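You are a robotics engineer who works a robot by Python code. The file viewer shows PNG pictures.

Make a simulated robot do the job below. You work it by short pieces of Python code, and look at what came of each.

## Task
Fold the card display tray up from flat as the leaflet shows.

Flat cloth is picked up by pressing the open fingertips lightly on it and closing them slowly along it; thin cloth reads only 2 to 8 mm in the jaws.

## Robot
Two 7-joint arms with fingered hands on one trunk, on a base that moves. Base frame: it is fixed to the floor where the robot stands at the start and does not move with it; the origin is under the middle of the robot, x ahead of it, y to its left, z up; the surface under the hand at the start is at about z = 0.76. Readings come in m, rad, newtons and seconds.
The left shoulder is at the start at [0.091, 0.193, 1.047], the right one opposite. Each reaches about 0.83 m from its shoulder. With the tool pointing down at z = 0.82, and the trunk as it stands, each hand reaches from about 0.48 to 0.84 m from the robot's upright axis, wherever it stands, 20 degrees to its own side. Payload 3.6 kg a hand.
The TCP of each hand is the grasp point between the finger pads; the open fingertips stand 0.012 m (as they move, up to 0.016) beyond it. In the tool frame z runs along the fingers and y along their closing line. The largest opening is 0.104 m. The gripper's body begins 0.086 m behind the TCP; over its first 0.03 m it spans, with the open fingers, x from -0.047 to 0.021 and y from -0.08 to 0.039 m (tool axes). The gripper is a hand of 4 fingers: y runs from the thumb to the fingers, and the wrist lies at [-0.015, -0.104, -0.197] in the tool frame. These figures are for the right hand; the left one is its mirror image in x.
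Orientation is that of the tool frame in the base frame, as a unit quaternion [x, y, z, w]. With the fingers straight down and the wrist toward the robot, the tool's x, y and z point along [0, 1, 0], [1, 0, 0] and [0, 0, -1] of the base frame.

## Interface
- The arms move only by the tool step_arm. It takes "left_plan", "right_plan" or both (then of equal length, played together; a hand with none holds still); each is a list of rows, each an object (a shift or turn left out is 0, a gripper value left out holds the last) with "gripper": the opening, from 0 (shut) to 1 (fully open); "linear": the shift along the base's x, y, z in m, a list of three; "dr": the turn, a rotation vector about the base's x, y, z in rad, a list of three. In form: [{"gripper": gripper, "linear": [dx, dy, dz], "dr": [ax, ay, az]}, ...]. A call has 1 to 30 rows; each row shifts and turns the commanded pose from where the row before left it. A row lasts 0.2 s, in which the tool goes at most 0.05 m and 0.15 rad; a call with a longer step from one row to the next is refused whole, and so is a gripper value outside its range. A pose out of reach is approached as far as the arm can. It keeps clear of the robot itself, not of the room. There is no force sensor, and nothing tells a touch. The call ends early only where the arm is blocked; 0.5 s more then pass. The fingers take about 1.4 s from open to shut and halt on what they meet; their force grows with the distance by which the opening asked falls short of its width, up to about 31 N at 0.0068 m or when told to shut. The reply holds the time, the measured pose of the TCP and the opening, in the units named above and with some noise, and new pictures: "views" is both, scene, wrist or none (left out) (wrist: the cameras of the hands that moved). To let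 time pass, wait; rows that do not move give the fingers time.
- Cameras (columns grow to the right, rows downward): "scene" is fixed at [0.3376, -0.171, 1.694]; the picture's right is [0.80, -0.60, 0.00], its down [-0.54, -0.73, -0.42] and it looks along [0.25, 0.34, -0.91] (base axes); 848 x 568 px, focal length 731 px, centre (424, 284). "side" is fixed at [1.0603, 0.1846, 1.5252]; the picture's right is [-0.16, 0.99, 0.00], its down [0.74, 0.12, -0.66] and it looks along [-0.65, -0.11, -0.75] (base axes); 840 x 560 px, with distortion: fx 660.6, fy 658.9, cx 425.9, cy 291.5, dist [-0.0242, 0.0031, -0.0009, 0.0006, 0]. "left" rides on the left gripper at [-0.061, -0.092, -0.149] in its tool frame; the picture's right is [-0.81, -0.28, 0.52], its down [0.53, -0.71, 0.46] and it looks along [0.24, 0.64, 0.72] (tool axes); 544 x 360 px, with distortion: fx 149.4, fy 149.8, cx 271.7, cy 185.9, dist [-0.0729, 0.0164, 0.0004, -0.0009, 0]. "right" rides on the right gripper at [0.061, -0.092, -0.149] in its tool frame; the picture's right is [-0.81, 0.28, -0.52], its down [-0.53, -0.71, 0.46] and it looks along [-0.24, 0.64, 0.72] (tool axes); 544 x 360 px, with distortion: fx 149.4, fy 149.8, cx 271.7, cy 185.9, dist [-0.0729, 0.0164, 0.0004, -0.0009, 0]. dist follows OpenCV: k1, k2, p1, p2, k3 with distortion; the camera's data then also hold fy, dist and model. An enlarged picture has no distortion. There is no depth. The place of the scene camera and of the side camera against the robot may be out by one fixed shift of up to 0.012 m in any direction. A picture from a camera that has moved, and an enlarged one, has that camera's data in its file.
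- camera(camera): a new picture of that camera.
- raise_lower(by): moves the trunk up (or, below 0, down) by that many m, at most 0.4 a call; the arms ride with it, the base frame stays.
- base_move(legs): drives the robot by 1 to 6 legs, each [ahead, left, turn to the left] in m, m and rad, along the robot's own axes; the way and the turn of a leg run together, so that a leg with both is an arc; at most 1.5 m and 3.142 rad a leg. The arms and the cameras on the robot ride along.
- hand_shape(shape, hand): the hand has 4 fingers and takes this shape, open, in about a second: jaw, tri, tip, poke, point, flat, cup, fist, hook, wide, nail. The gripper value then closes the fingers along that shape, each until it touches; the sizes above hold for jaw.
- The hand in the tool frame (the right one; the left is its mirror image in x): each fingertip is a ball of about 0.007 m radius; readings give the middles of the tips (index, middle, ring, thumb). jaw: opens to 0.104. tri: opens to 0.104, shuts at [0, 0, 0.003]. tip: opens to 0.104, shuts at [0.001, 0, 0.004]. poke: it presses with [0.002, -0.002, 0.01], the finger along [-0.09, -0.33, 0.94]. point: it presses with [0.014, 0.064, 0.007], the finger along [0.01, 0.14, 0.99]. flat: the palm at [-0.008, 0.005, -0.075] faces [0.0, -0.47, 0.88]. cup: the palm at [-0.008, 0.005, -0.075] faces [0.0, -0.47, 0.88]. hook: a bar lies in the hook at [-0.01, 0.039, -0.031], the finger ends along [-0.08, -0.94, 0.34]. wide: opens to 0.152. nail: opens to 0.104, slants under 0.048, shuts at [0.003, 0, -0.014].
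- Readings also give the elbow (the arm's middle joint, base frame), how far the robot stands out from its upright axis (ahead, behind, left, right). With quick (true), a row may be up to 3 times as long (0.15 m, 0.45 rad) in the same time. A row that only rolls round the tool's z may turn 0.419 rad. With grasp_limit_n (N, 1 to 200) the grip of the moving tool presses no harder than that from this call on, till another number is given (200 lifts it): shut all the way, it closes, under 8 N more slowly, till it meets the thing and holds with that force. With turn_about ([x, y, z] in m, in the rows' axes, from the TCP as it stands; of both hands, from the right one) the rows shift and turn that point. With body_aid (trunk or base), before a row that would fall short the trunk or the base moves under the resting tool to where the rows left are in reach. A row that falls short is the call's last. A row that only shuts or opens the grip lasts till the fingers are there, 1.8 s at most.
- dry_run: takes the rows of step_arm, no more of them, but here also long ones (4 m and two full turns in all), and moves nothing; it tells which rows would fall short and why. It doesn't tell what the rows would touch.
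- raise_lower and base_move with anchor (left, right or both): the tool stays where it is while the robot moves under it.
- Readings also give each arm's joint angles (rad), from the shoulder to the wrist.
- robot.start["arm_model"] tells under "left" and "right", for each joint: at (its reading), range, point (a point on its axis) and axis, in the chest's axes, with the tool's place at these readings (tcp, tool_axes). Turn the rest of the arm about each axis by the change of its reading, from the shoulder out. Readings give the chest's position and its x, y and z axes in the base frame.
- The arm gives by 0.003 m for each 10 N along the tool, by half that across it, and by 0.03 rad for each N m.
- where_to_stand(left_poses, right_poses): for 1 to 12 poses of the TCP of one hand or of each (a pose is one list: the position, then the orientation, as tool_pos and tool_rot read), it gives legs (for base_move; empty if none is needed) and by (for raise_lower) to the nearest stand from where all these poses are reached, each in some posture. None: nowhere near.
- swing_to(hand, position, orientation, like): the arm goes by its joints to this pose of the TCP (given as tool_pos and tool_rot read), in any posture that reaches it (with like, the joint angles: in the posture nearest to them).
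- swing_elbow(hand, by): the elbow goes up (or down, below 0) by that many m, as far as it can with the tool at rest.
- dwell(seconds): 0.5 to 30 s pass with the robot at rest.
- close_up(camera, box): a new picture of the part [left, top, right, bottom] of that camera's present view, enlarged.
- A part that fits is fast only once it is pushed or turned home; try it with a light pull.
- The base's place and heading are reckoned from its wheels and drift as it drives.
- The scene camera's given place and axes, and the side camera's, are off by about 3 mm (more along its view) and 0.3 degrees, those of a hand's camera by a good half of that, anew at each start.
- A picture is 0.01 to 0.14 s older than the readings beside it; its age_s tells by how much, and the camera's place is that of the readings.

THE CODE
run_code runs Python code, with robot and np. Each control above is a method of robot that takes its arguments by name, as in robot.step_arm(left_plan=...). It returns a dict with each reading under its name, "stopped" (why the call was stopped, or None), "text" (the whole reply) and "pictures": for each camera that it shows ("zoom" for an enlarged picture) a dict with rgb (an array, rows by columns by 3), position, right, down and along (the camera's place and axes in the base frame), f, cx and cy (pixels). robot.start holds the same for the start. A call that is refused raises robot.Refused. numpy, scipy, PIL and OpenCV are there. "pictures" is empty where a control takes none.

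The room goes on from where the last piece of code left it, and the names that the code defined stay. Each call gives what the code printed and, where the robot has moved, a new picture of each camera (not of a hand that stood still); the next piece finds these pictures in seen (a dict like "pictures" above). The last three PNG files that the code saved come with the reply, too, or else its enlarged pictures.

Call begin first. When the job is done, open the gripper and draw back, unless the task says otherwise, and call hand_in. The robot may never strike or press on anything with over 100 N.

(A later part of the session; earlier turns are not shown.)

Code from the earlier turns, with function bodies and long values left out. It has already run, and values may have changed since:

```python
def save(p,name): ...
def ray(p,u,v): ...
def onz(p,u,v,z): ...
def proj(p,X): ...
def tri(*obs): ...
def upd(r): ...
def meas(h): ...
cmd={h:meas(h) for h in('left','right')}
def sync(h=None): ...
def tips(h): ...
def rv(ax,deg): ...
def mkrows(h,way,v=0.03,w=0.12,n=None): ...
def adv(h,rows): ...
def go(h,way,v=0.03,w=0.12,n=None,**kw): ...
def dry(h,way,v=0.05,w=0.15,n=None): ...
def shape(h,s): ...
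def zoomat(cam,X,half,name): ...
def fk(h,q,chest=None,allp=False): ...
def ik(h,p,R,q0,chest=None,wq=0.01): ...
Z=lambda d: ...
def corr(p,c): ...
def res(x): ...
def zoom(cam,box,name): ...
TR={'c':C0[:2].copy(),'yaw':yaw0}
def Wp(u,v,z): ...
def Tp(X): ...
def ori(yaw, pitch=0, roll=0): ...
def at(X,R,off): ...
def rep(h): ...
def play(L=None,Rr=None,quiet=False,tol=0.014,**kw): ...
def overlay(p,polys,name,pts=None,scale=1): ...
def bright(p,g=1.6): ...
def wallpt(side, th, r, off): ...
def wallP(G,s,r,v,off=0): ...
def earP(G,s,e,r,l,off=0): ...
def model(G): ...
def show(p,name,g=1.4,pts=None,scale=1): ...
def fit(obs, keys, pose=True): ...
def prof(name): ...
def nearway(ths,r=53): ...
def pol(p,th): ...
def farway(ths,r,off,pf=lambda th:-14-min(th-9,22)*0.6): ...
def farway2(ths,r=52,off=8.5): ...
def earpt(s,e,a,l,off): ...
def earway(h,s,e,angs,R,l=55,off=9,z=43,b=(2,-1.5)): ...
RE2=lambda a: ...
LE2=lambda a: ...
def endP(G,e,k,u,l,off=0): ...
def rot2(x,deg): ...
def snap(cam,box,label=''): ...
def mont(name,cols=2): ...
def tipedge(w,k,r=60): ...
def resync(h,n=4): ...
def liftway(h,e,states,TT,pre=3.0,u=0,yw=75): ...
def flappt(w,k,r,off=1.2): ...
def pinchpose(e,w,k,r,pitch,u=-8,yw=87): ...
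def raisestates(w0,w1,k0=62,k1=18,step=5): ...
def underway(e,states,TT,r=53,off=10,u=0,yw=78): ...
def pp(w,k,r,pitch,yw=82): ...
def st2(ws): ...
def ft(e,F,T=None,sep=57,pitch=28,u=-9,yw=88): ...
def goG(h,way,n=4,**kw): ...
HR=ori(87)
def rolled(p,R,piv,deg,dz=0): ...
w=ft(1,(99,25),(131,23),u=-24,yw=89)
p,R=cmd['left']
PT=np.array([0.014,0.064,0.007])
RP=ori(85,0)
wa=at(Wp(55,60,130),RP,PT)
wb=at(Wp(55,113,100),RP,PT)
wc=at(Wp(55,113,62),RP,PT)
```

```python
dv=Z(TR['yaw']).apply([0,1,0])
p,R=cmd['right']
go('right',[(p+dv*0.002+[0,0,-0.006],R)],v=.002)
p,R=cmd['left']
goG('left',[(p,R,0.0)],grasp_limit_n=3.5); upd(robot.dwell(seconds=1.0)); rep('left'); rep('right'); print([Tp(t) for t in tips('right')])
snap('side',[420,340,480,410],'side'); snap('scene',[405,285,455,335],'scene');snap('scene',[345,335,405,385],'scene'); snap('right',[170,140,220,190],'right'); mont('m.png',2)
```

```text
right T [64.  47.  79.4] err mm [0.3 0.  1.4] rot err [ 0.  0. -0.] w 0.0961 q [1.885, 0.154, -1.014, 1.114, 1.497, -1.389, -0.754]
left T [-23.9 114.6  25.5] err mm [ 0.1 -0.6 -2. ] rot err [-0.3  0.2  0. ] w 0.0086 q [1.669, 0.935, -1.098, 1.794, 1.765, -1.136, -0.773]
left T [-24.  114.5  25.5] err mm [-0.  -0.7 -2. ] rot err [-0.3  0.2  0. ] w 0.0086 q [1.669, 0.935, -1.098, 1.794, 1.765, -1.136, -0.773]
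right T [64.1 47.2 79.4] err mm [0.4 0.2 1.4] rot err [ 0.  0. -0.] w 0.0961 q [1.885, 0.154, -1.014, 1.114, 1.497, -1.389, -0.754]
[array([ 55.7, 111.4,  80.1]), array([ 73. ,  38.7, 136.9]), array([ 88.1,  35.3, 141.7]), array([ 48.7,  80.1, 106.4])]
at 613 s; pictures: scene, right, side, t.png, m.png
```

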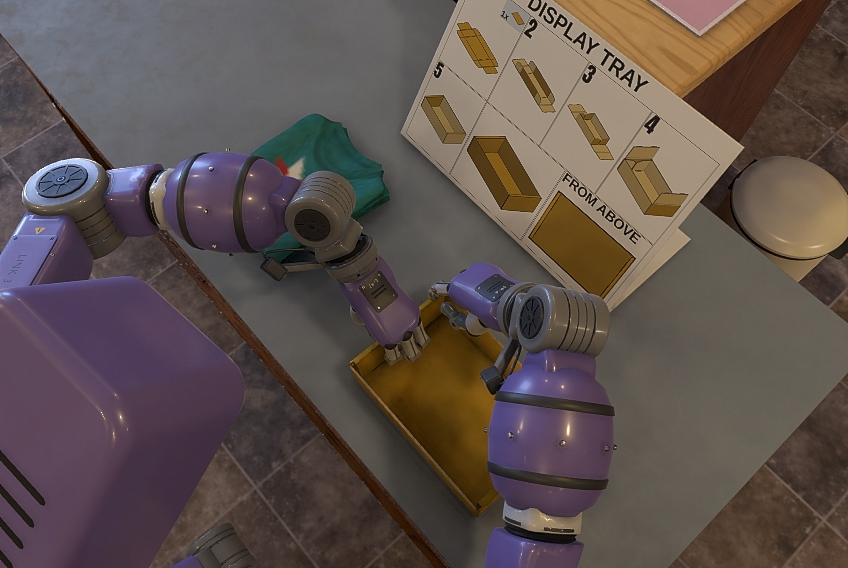

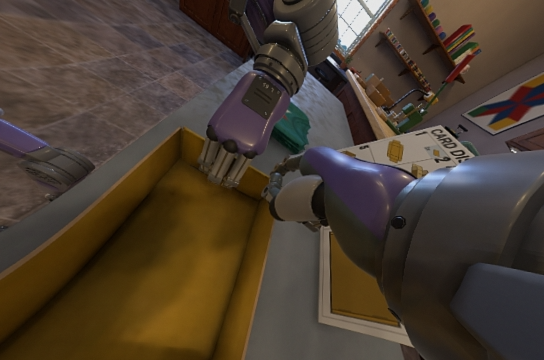

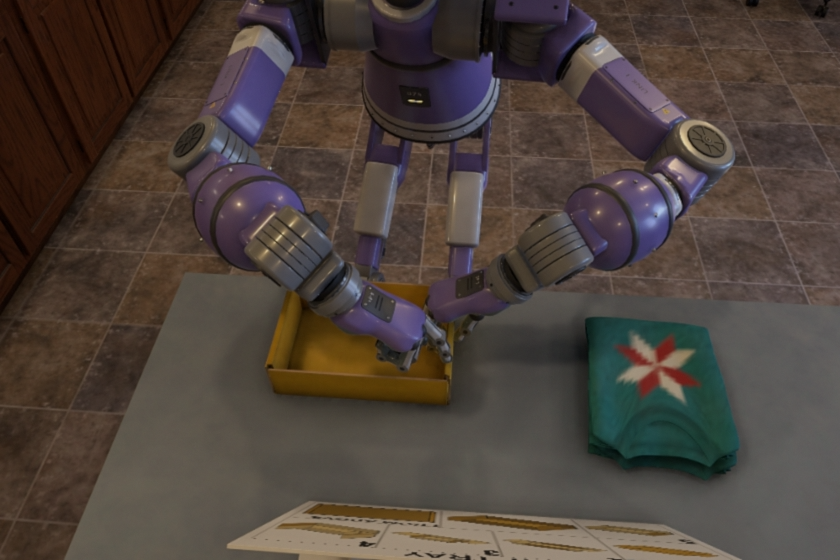

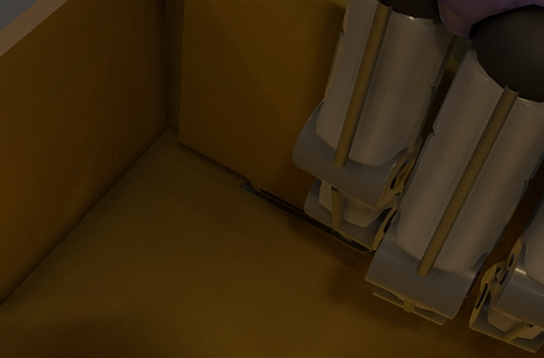

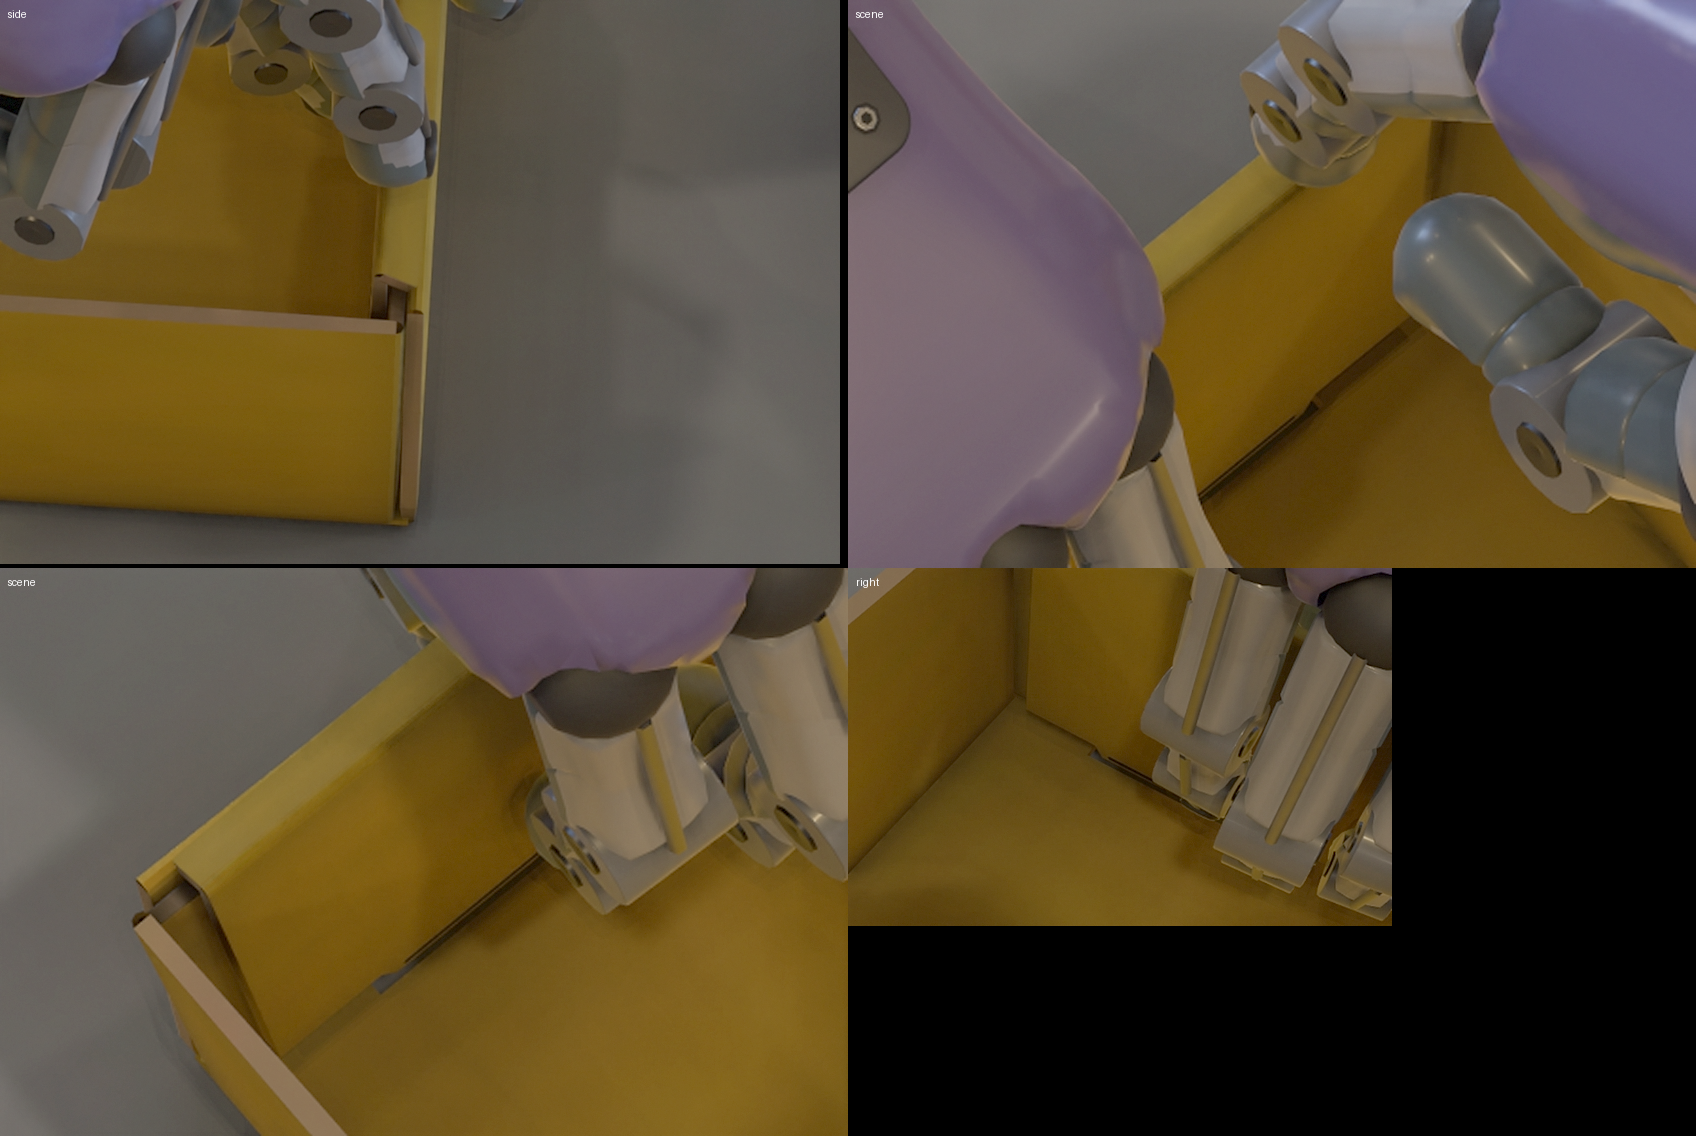

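```python
for dz in (0.005,0.003):
    p,R=cmd['right']
    go('right',[(p+[0,0,-dz],R)],v=.001); upd(robot.dwell(seconds=0.5)); rep('right'); print(Tp(tips('right')[0]))
    snap('side',[420,340,480,410],'side'); snap('scene',[345,335,405,385],'scene')
rep('left'); mont('m.png',2)
```

```text
right T [63.7 46.5 73.9] err mm [ 0.  -0.6  0.9] rot err [ 0.  0. -0.] w 0.0961 q [1.878, 0.154, -1.016, 1.114, 1.494, -1.384, -0.757]
right T [63.7 46.4 73.9] err mm [ 0.  -0.7  0.9] rot err [ 0.  0. -0.] w 0.0961 q [1.878, 0.154, -1.016, 1.114, 1.494, -1.384, -0.757]
[ 55.3 110.5  74.6]
right T [64.9 46.7 73.5] err mm [ 1.3 -0.3  3.5] rot err [0.2 0.  0. ] w 0.0001 q [1.873, 0.154, -1.012, 1.108, 1.496, -1.379, -0.766]
right T [64.9 46.8 73.6] err mm [ 1.3 -0.2  3.6] rot err [0.3 0.  0. ] w 0.0001 q [1.873, 0.154, -1.012, 1.108, 1.496, -1.379, -0.766]
[ 56.5 111.   74.7]
left T [-24.  114.4  25.5] err mm [-0.  -0.8 -2. ] rot err [-0.3  0.2  0. ] w 0.0085 q [1.669, 0.935, -1.098, 1.792, 1.765, -1.136, -0.773]
at 616 s; pictures: scene, right, side, t.png, m.png
```

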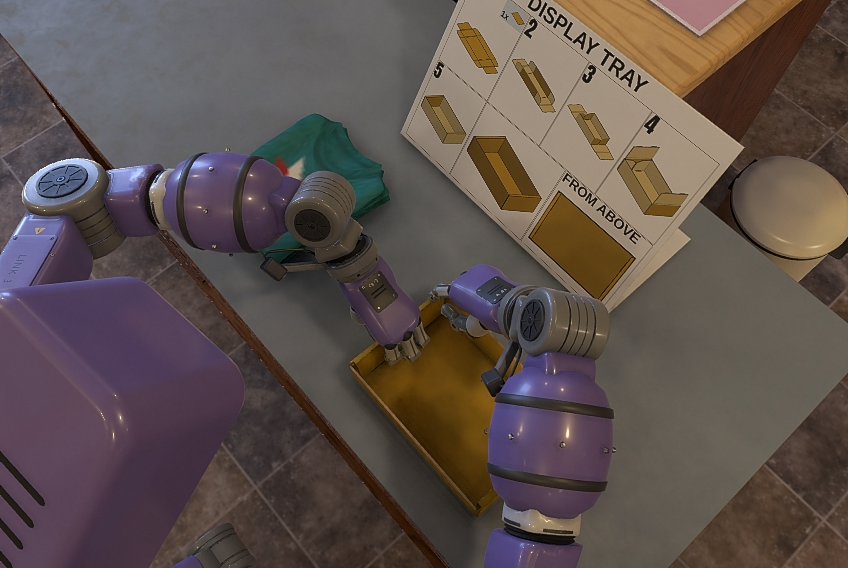

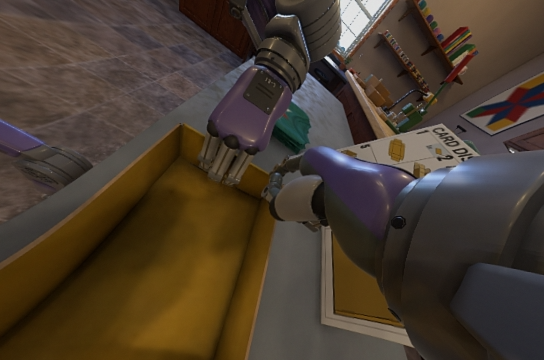

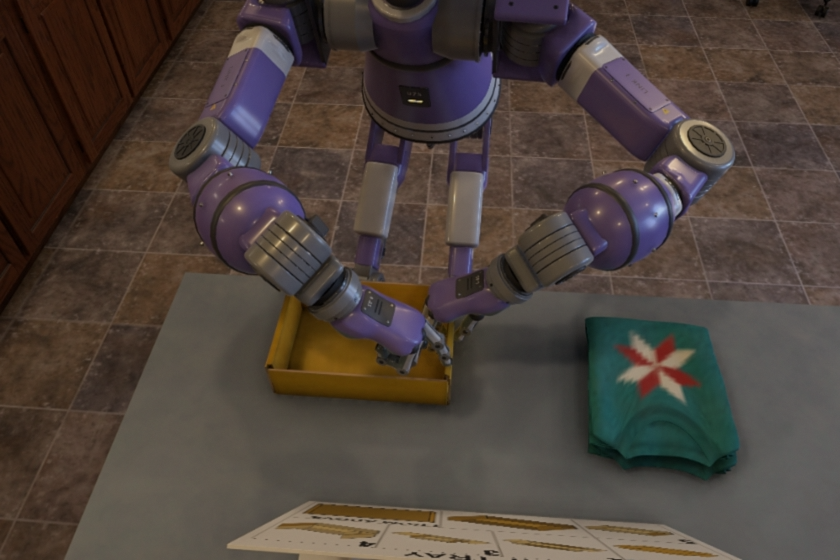

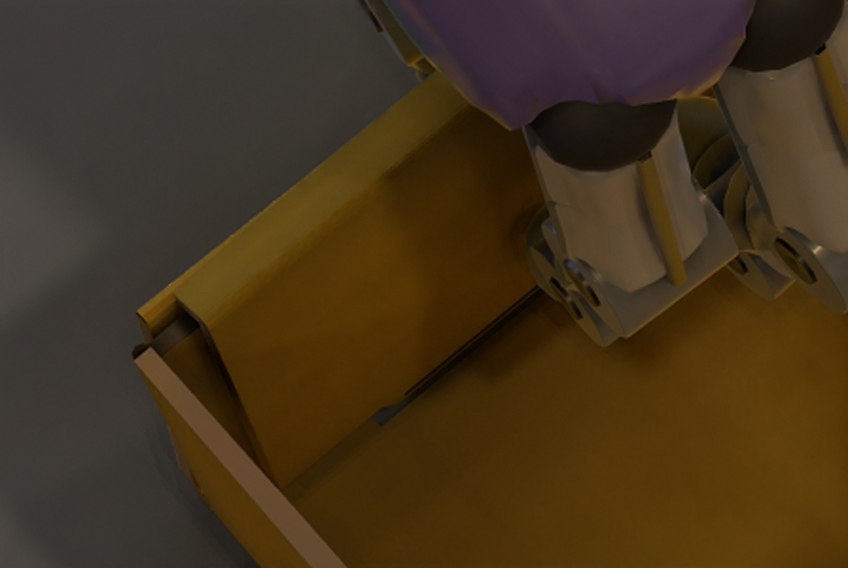

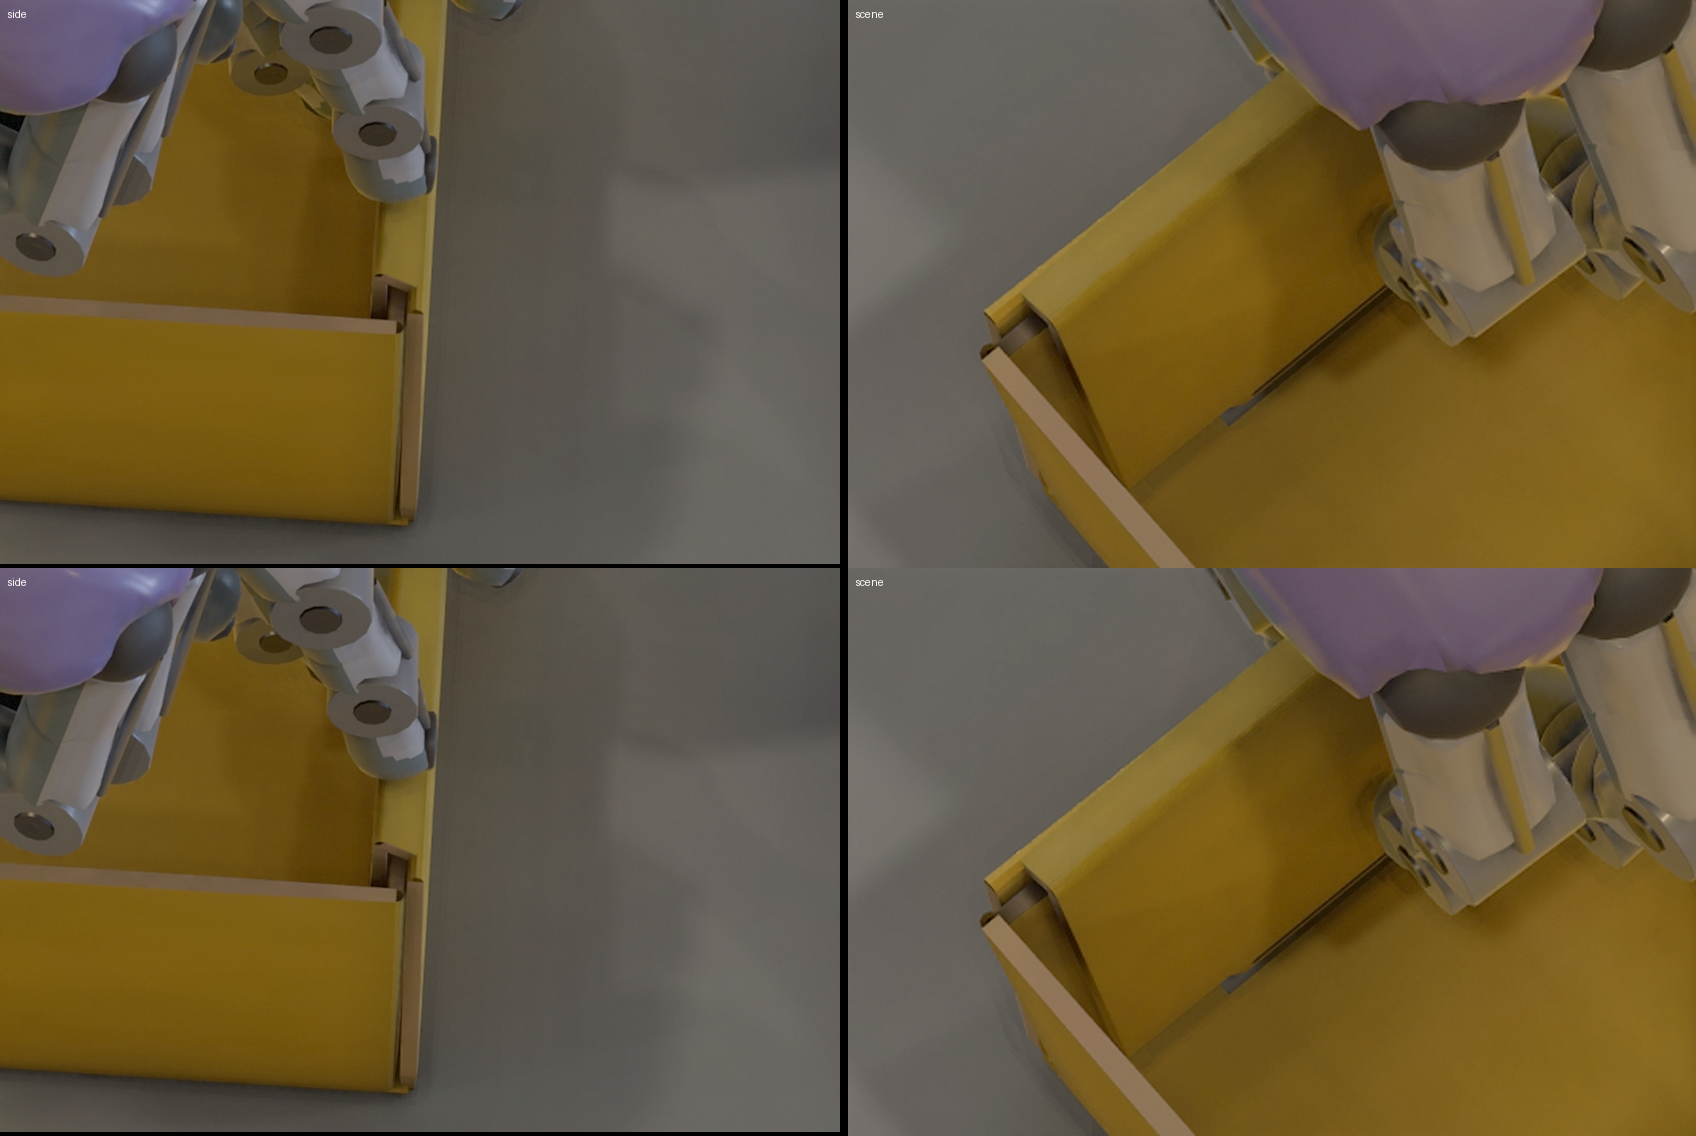

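```python
p,R=cmd['left']
goG('left',[(p,R,0.115)],grasp_limit_n=13); upd(robot.dwell(seconds=1.0)); rep('left'); rep('right'); print([Tp(t) for t in tips('left')],Tp(tips('right')[0]))
snap('side',[420,340,480,410],'side'); snap('scene',[345,335,405,385],'scene'); snap('scene',[405,285,455,335],'scene'); snap('right',[175,145,215,180],'right'); mont('m.png',2)
```

```text
left T [-24.2 114.1  25.8] err mm [-0.2 -1.1 -1.7] rot err [-0.3  0.2  0. ] w 0.0106 q [1.669, 0.934, -1.098, 1.794, 1.765, -1.136, -0.773]
left T [-24.1 114.5  25.1] err mm [-0.1 -0.7 -2.4] rot err [-0.3  0.2  0. ] w 0.0125 q [1.667, 0.934, -1.098, 1.792, 1.765, -1.136, -0.775]
right T [64.9 46.9 73.6] err mm [ 1.3 -0.1  3.6] rot err [0.3 0.  0. ] w 0.0 q [1.873, 0.154, -1.012, 1.108, 1.496, -1.379, -0.766]
[array([-30.1, 102.8,  22.7]), array([-13. , 102.7,  23.5]), array([  3.8, 103.1,  26.1]), array([-24.6, 123.7,  22.4])] [ 55.7 110.5  74.4]
at 618 s; pictures: scene, left, side, t.png, m.png
```

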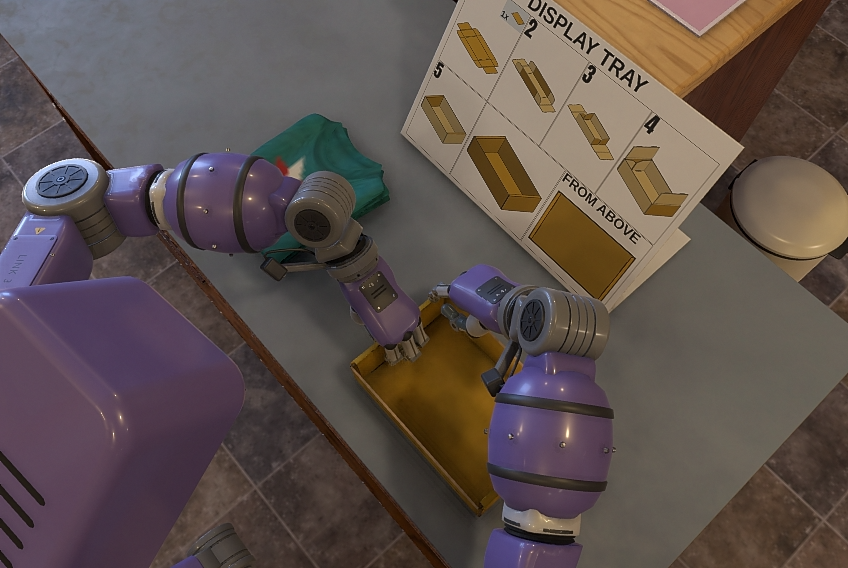

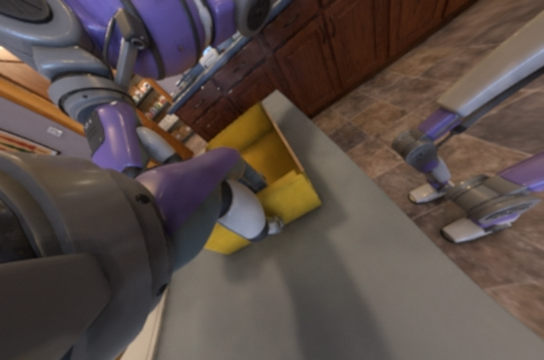

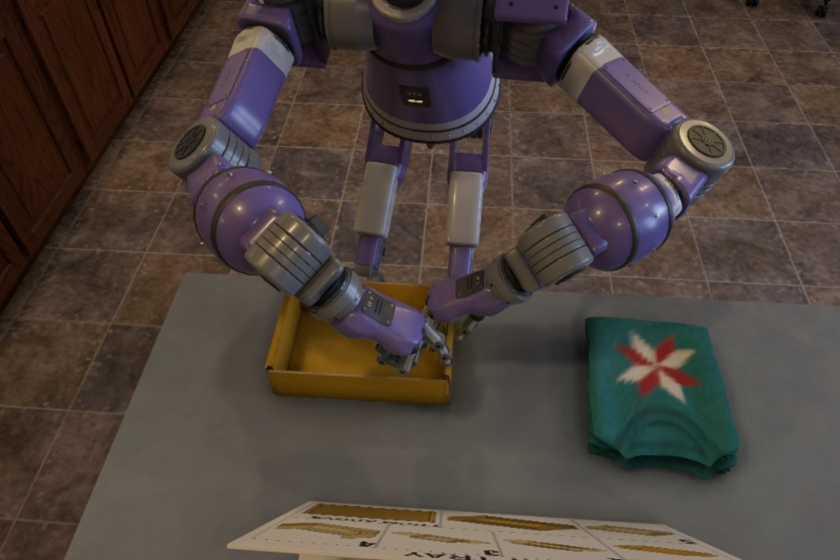

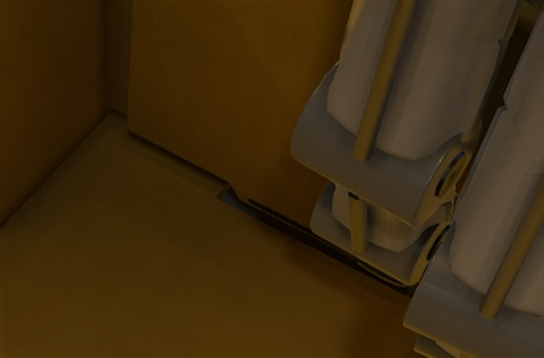

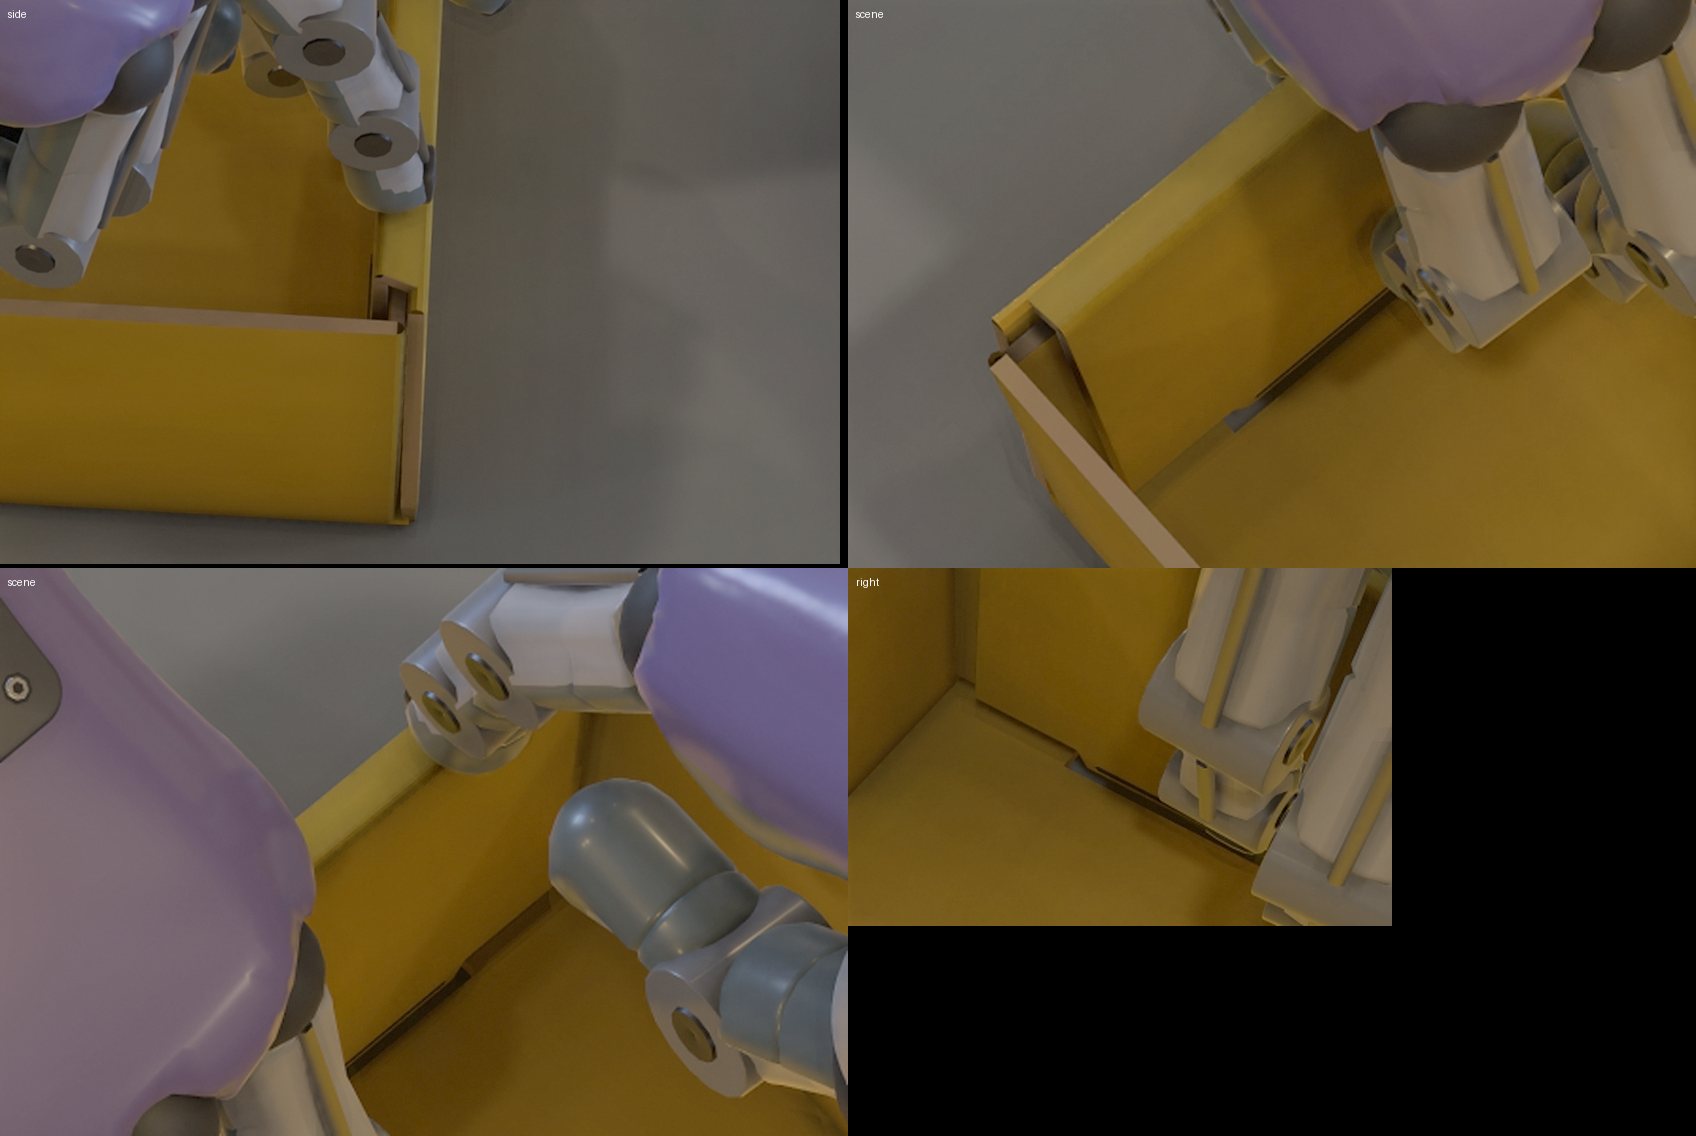

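```python
for dz in (0.001,0.001):
    p,R=cmd['right']
    go('right',[(p+[0,0,dz],R)],v=.0005); upd(robot.dwell(seconds=0.6)); rep('right'); print(Tp(tips('right')[0]))
    snap('side',[420,340,480,410],'side'); snap('scene',[345,335,405,385],'scene')
rep('left'); mont('m.png',2)
```

```text
right T [64.8 46.8 73.7] err mm [ 1.2 -0.3  2.7] rot err [0.2 0.  0. ] w 0.0 q [1.873, 0.154, -1.012, 1.108, 1.496, -1.379, -0.766]
right T [64.8 46.9 73.7] err mm [ 1.2 -0.2  2.7] rot err [0.2 0.  0. ] w 0.0 q [1.873, 0.154, -1.012, 1.108, 1.496, -1.379, -0.766]
[ 55.6 110.4  74.4]
right T [64.7 47.  72.7] err mm [ 1.  -0.1  0.7] rot err [0.2 0.  0. ] w 0.0959 q [1.874, 0.154, -1.012, 1.108, 1.496, -1.381, -0.764]
right T [64.7 47.  72.6] err mm [ 1.  -0.1  0.6] rot err [-0.  -0.   0.1] w 0.0959 q [1.876, 0.152, -1.014, 1.108, 1.494, -1.382, -0.763]
[ 55.2 109.7  72.1]
left T [-25.1 114.2  26.2] err mm [-1.  -1.  -1.3] rot err [-0.3  0.2  0. ] w 0.0096 q [1.667, 0.937, -1.098, 1.798, 1.765, -1.136, -0.773]
at 621 s; pictures: scene, right, side, t.png, m.png
```

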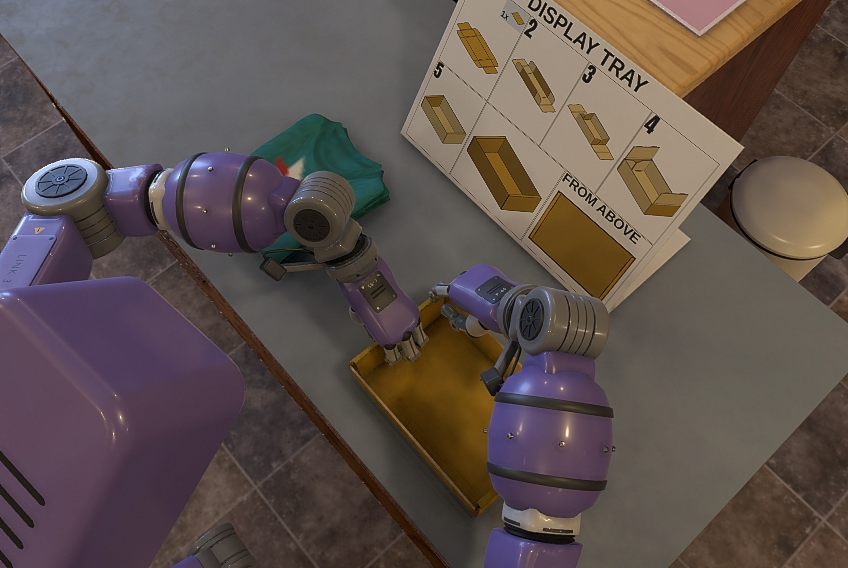

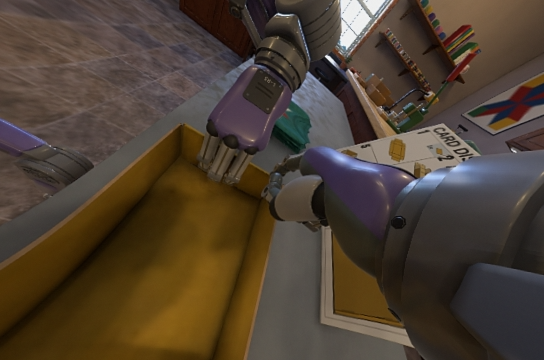

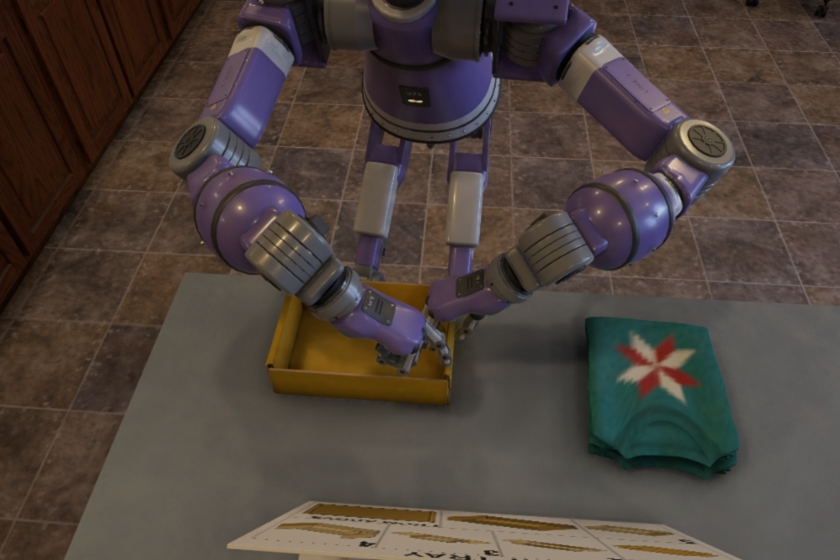

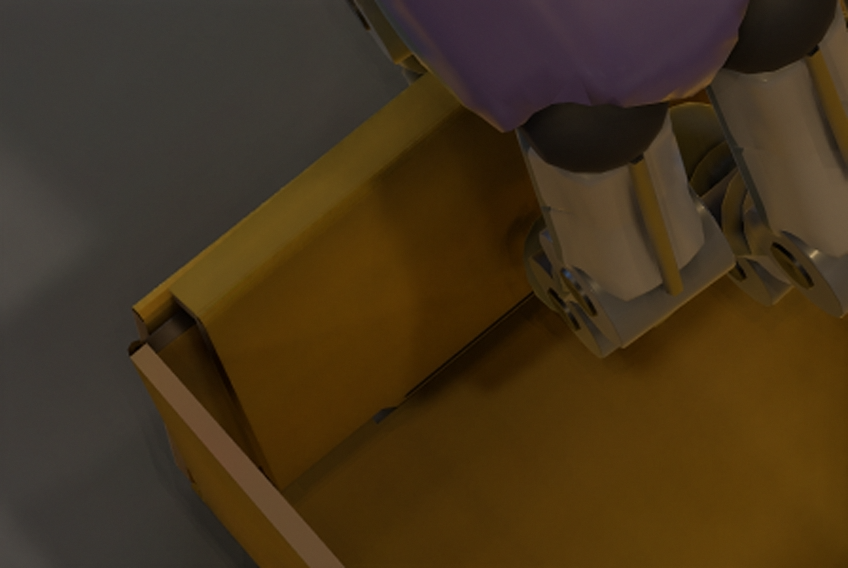

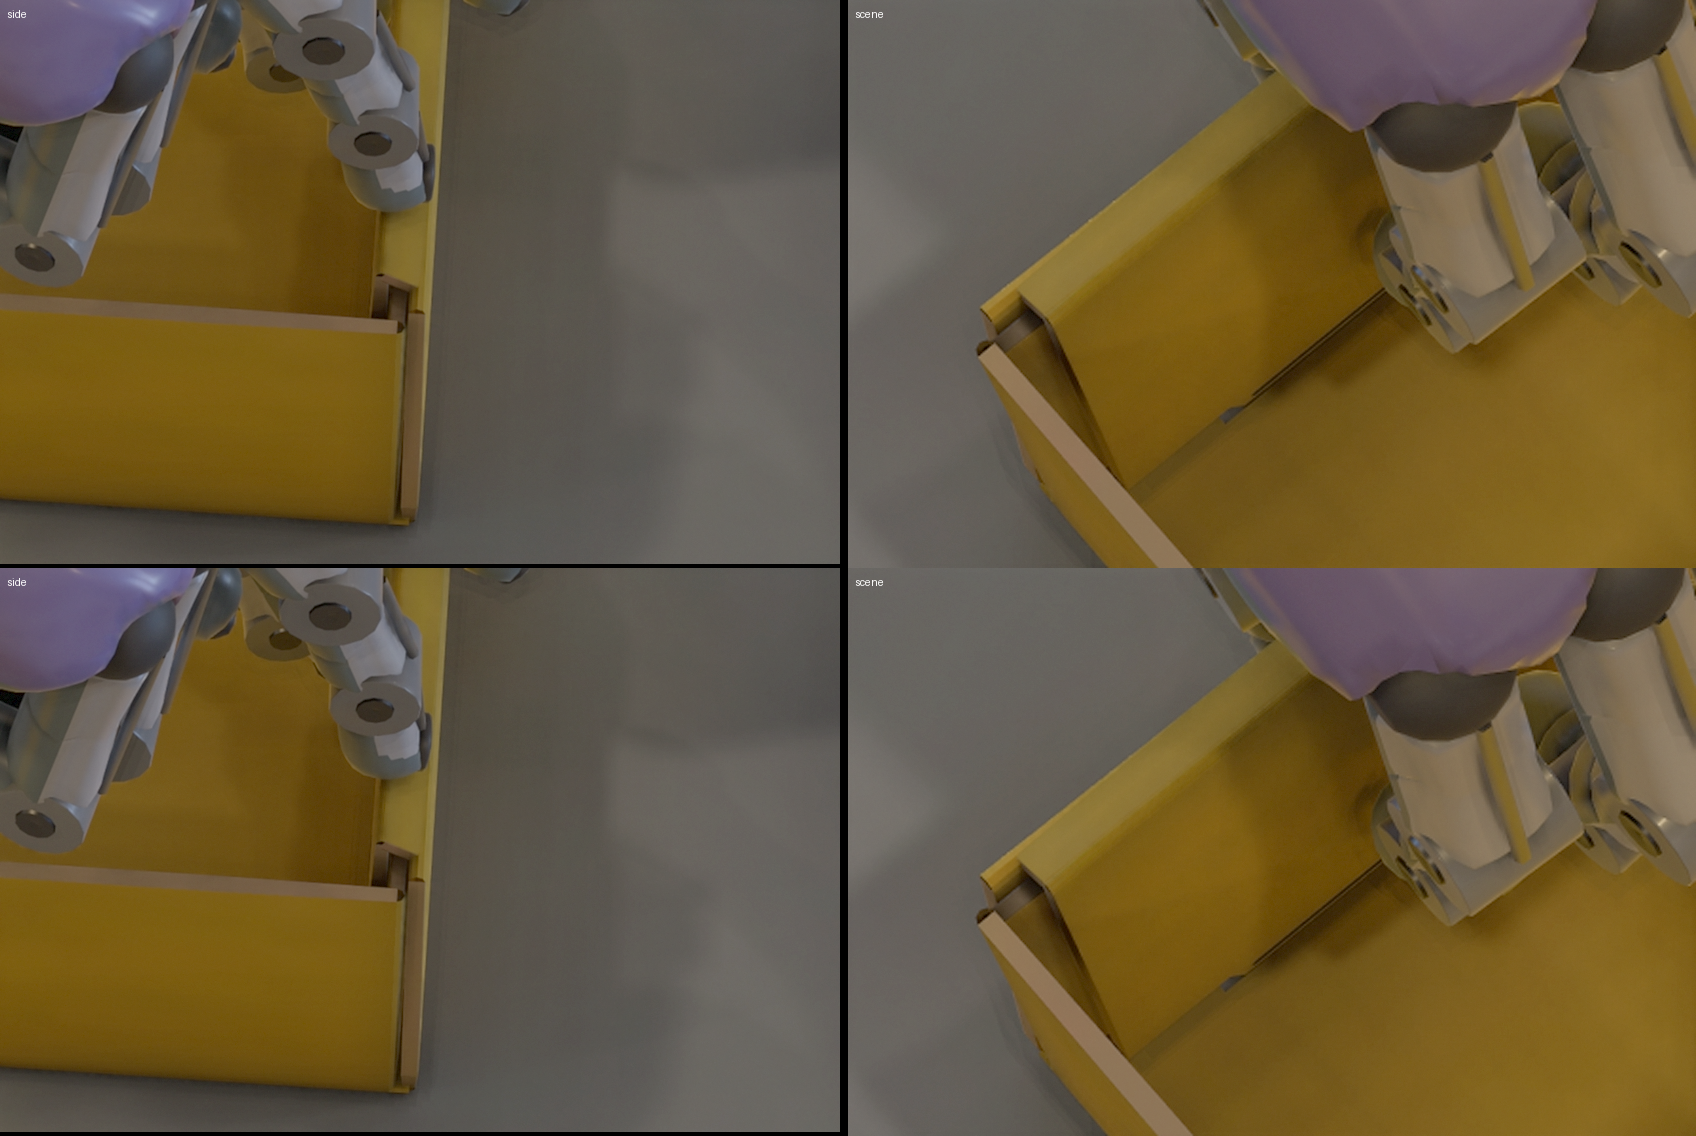

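```python
p,R=cmd['right']
go('right',[(p+dv*0.001,R)],v=.0005)
for dz in (0.003,0.003):
    p,R=cmd['right']
    go('right',[(p+[0,0,-dz],R)],v=.0007); upd(robot.dwell(seconds=0.6)); rep('right'); print(Tp(tips('right')[0]))
    snap('side',[420,340,480,410],'side'); snap('scene',[345,335,405,385],'scene')
rep('left'); snap('right',[175,145,215,180],'right');snap('scene',[405,285,455,335],'scene'); mont('m.png',2)
```

```text
right T [64.7 48.1 74.4] err mm [1.1 0.  2.4] rot err [-0.  -0.   0.1] w 0.0 q [1.876, 0.15, -1.014, 1.107, 1.492, -1.382, -0.761]
right T [63.8 46.5 71.9] err mm [ 0.1 -1.5  2.9] rot err [0.2 0.  0. ] w 0.0 q [1.871, 0.152, -1.012, 1.11, 1.494, -1.377, -0.764]
right T [63.8 46.3 71.6] err mm [ 0.1 -1.7  2.6] rot err [0.5 0.  0. ] w 0.0958 q [1.871, 0.154, -1.011, 1.11, 1.494, -1.377, -0.764]
[ 55.6 111.   72.3]
right T [64.2 47.4 70.7] err mm [ 0.5 -0.6  4.7] rot err [0.7 0.  0.1] w 0.0 q [1.866, 0.152, -1.009, 1.107, 1.496, -1.372, -0.771]
right T [65.5 49.3 71.9] err mm [1.8 1.3 5.9] rot err [0.9 0.  0. ] w 0.0 q [1.866, 0.152, -1.007, 1.107, 1.497, -1.372, -0.771]
[ 56.3 113.1  72.7]
left T [-24.3 114.4  26.7] err mm [-0.3 -0.9 -0.8] rot err [-0.3  0.2  0. ] w 0.0106 q [1.667, 0.937, -1.098, 1.798, 1.765, -1.134, -0.773]
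at 625 s; pictures: scene, right, side, t.png, m.png
```

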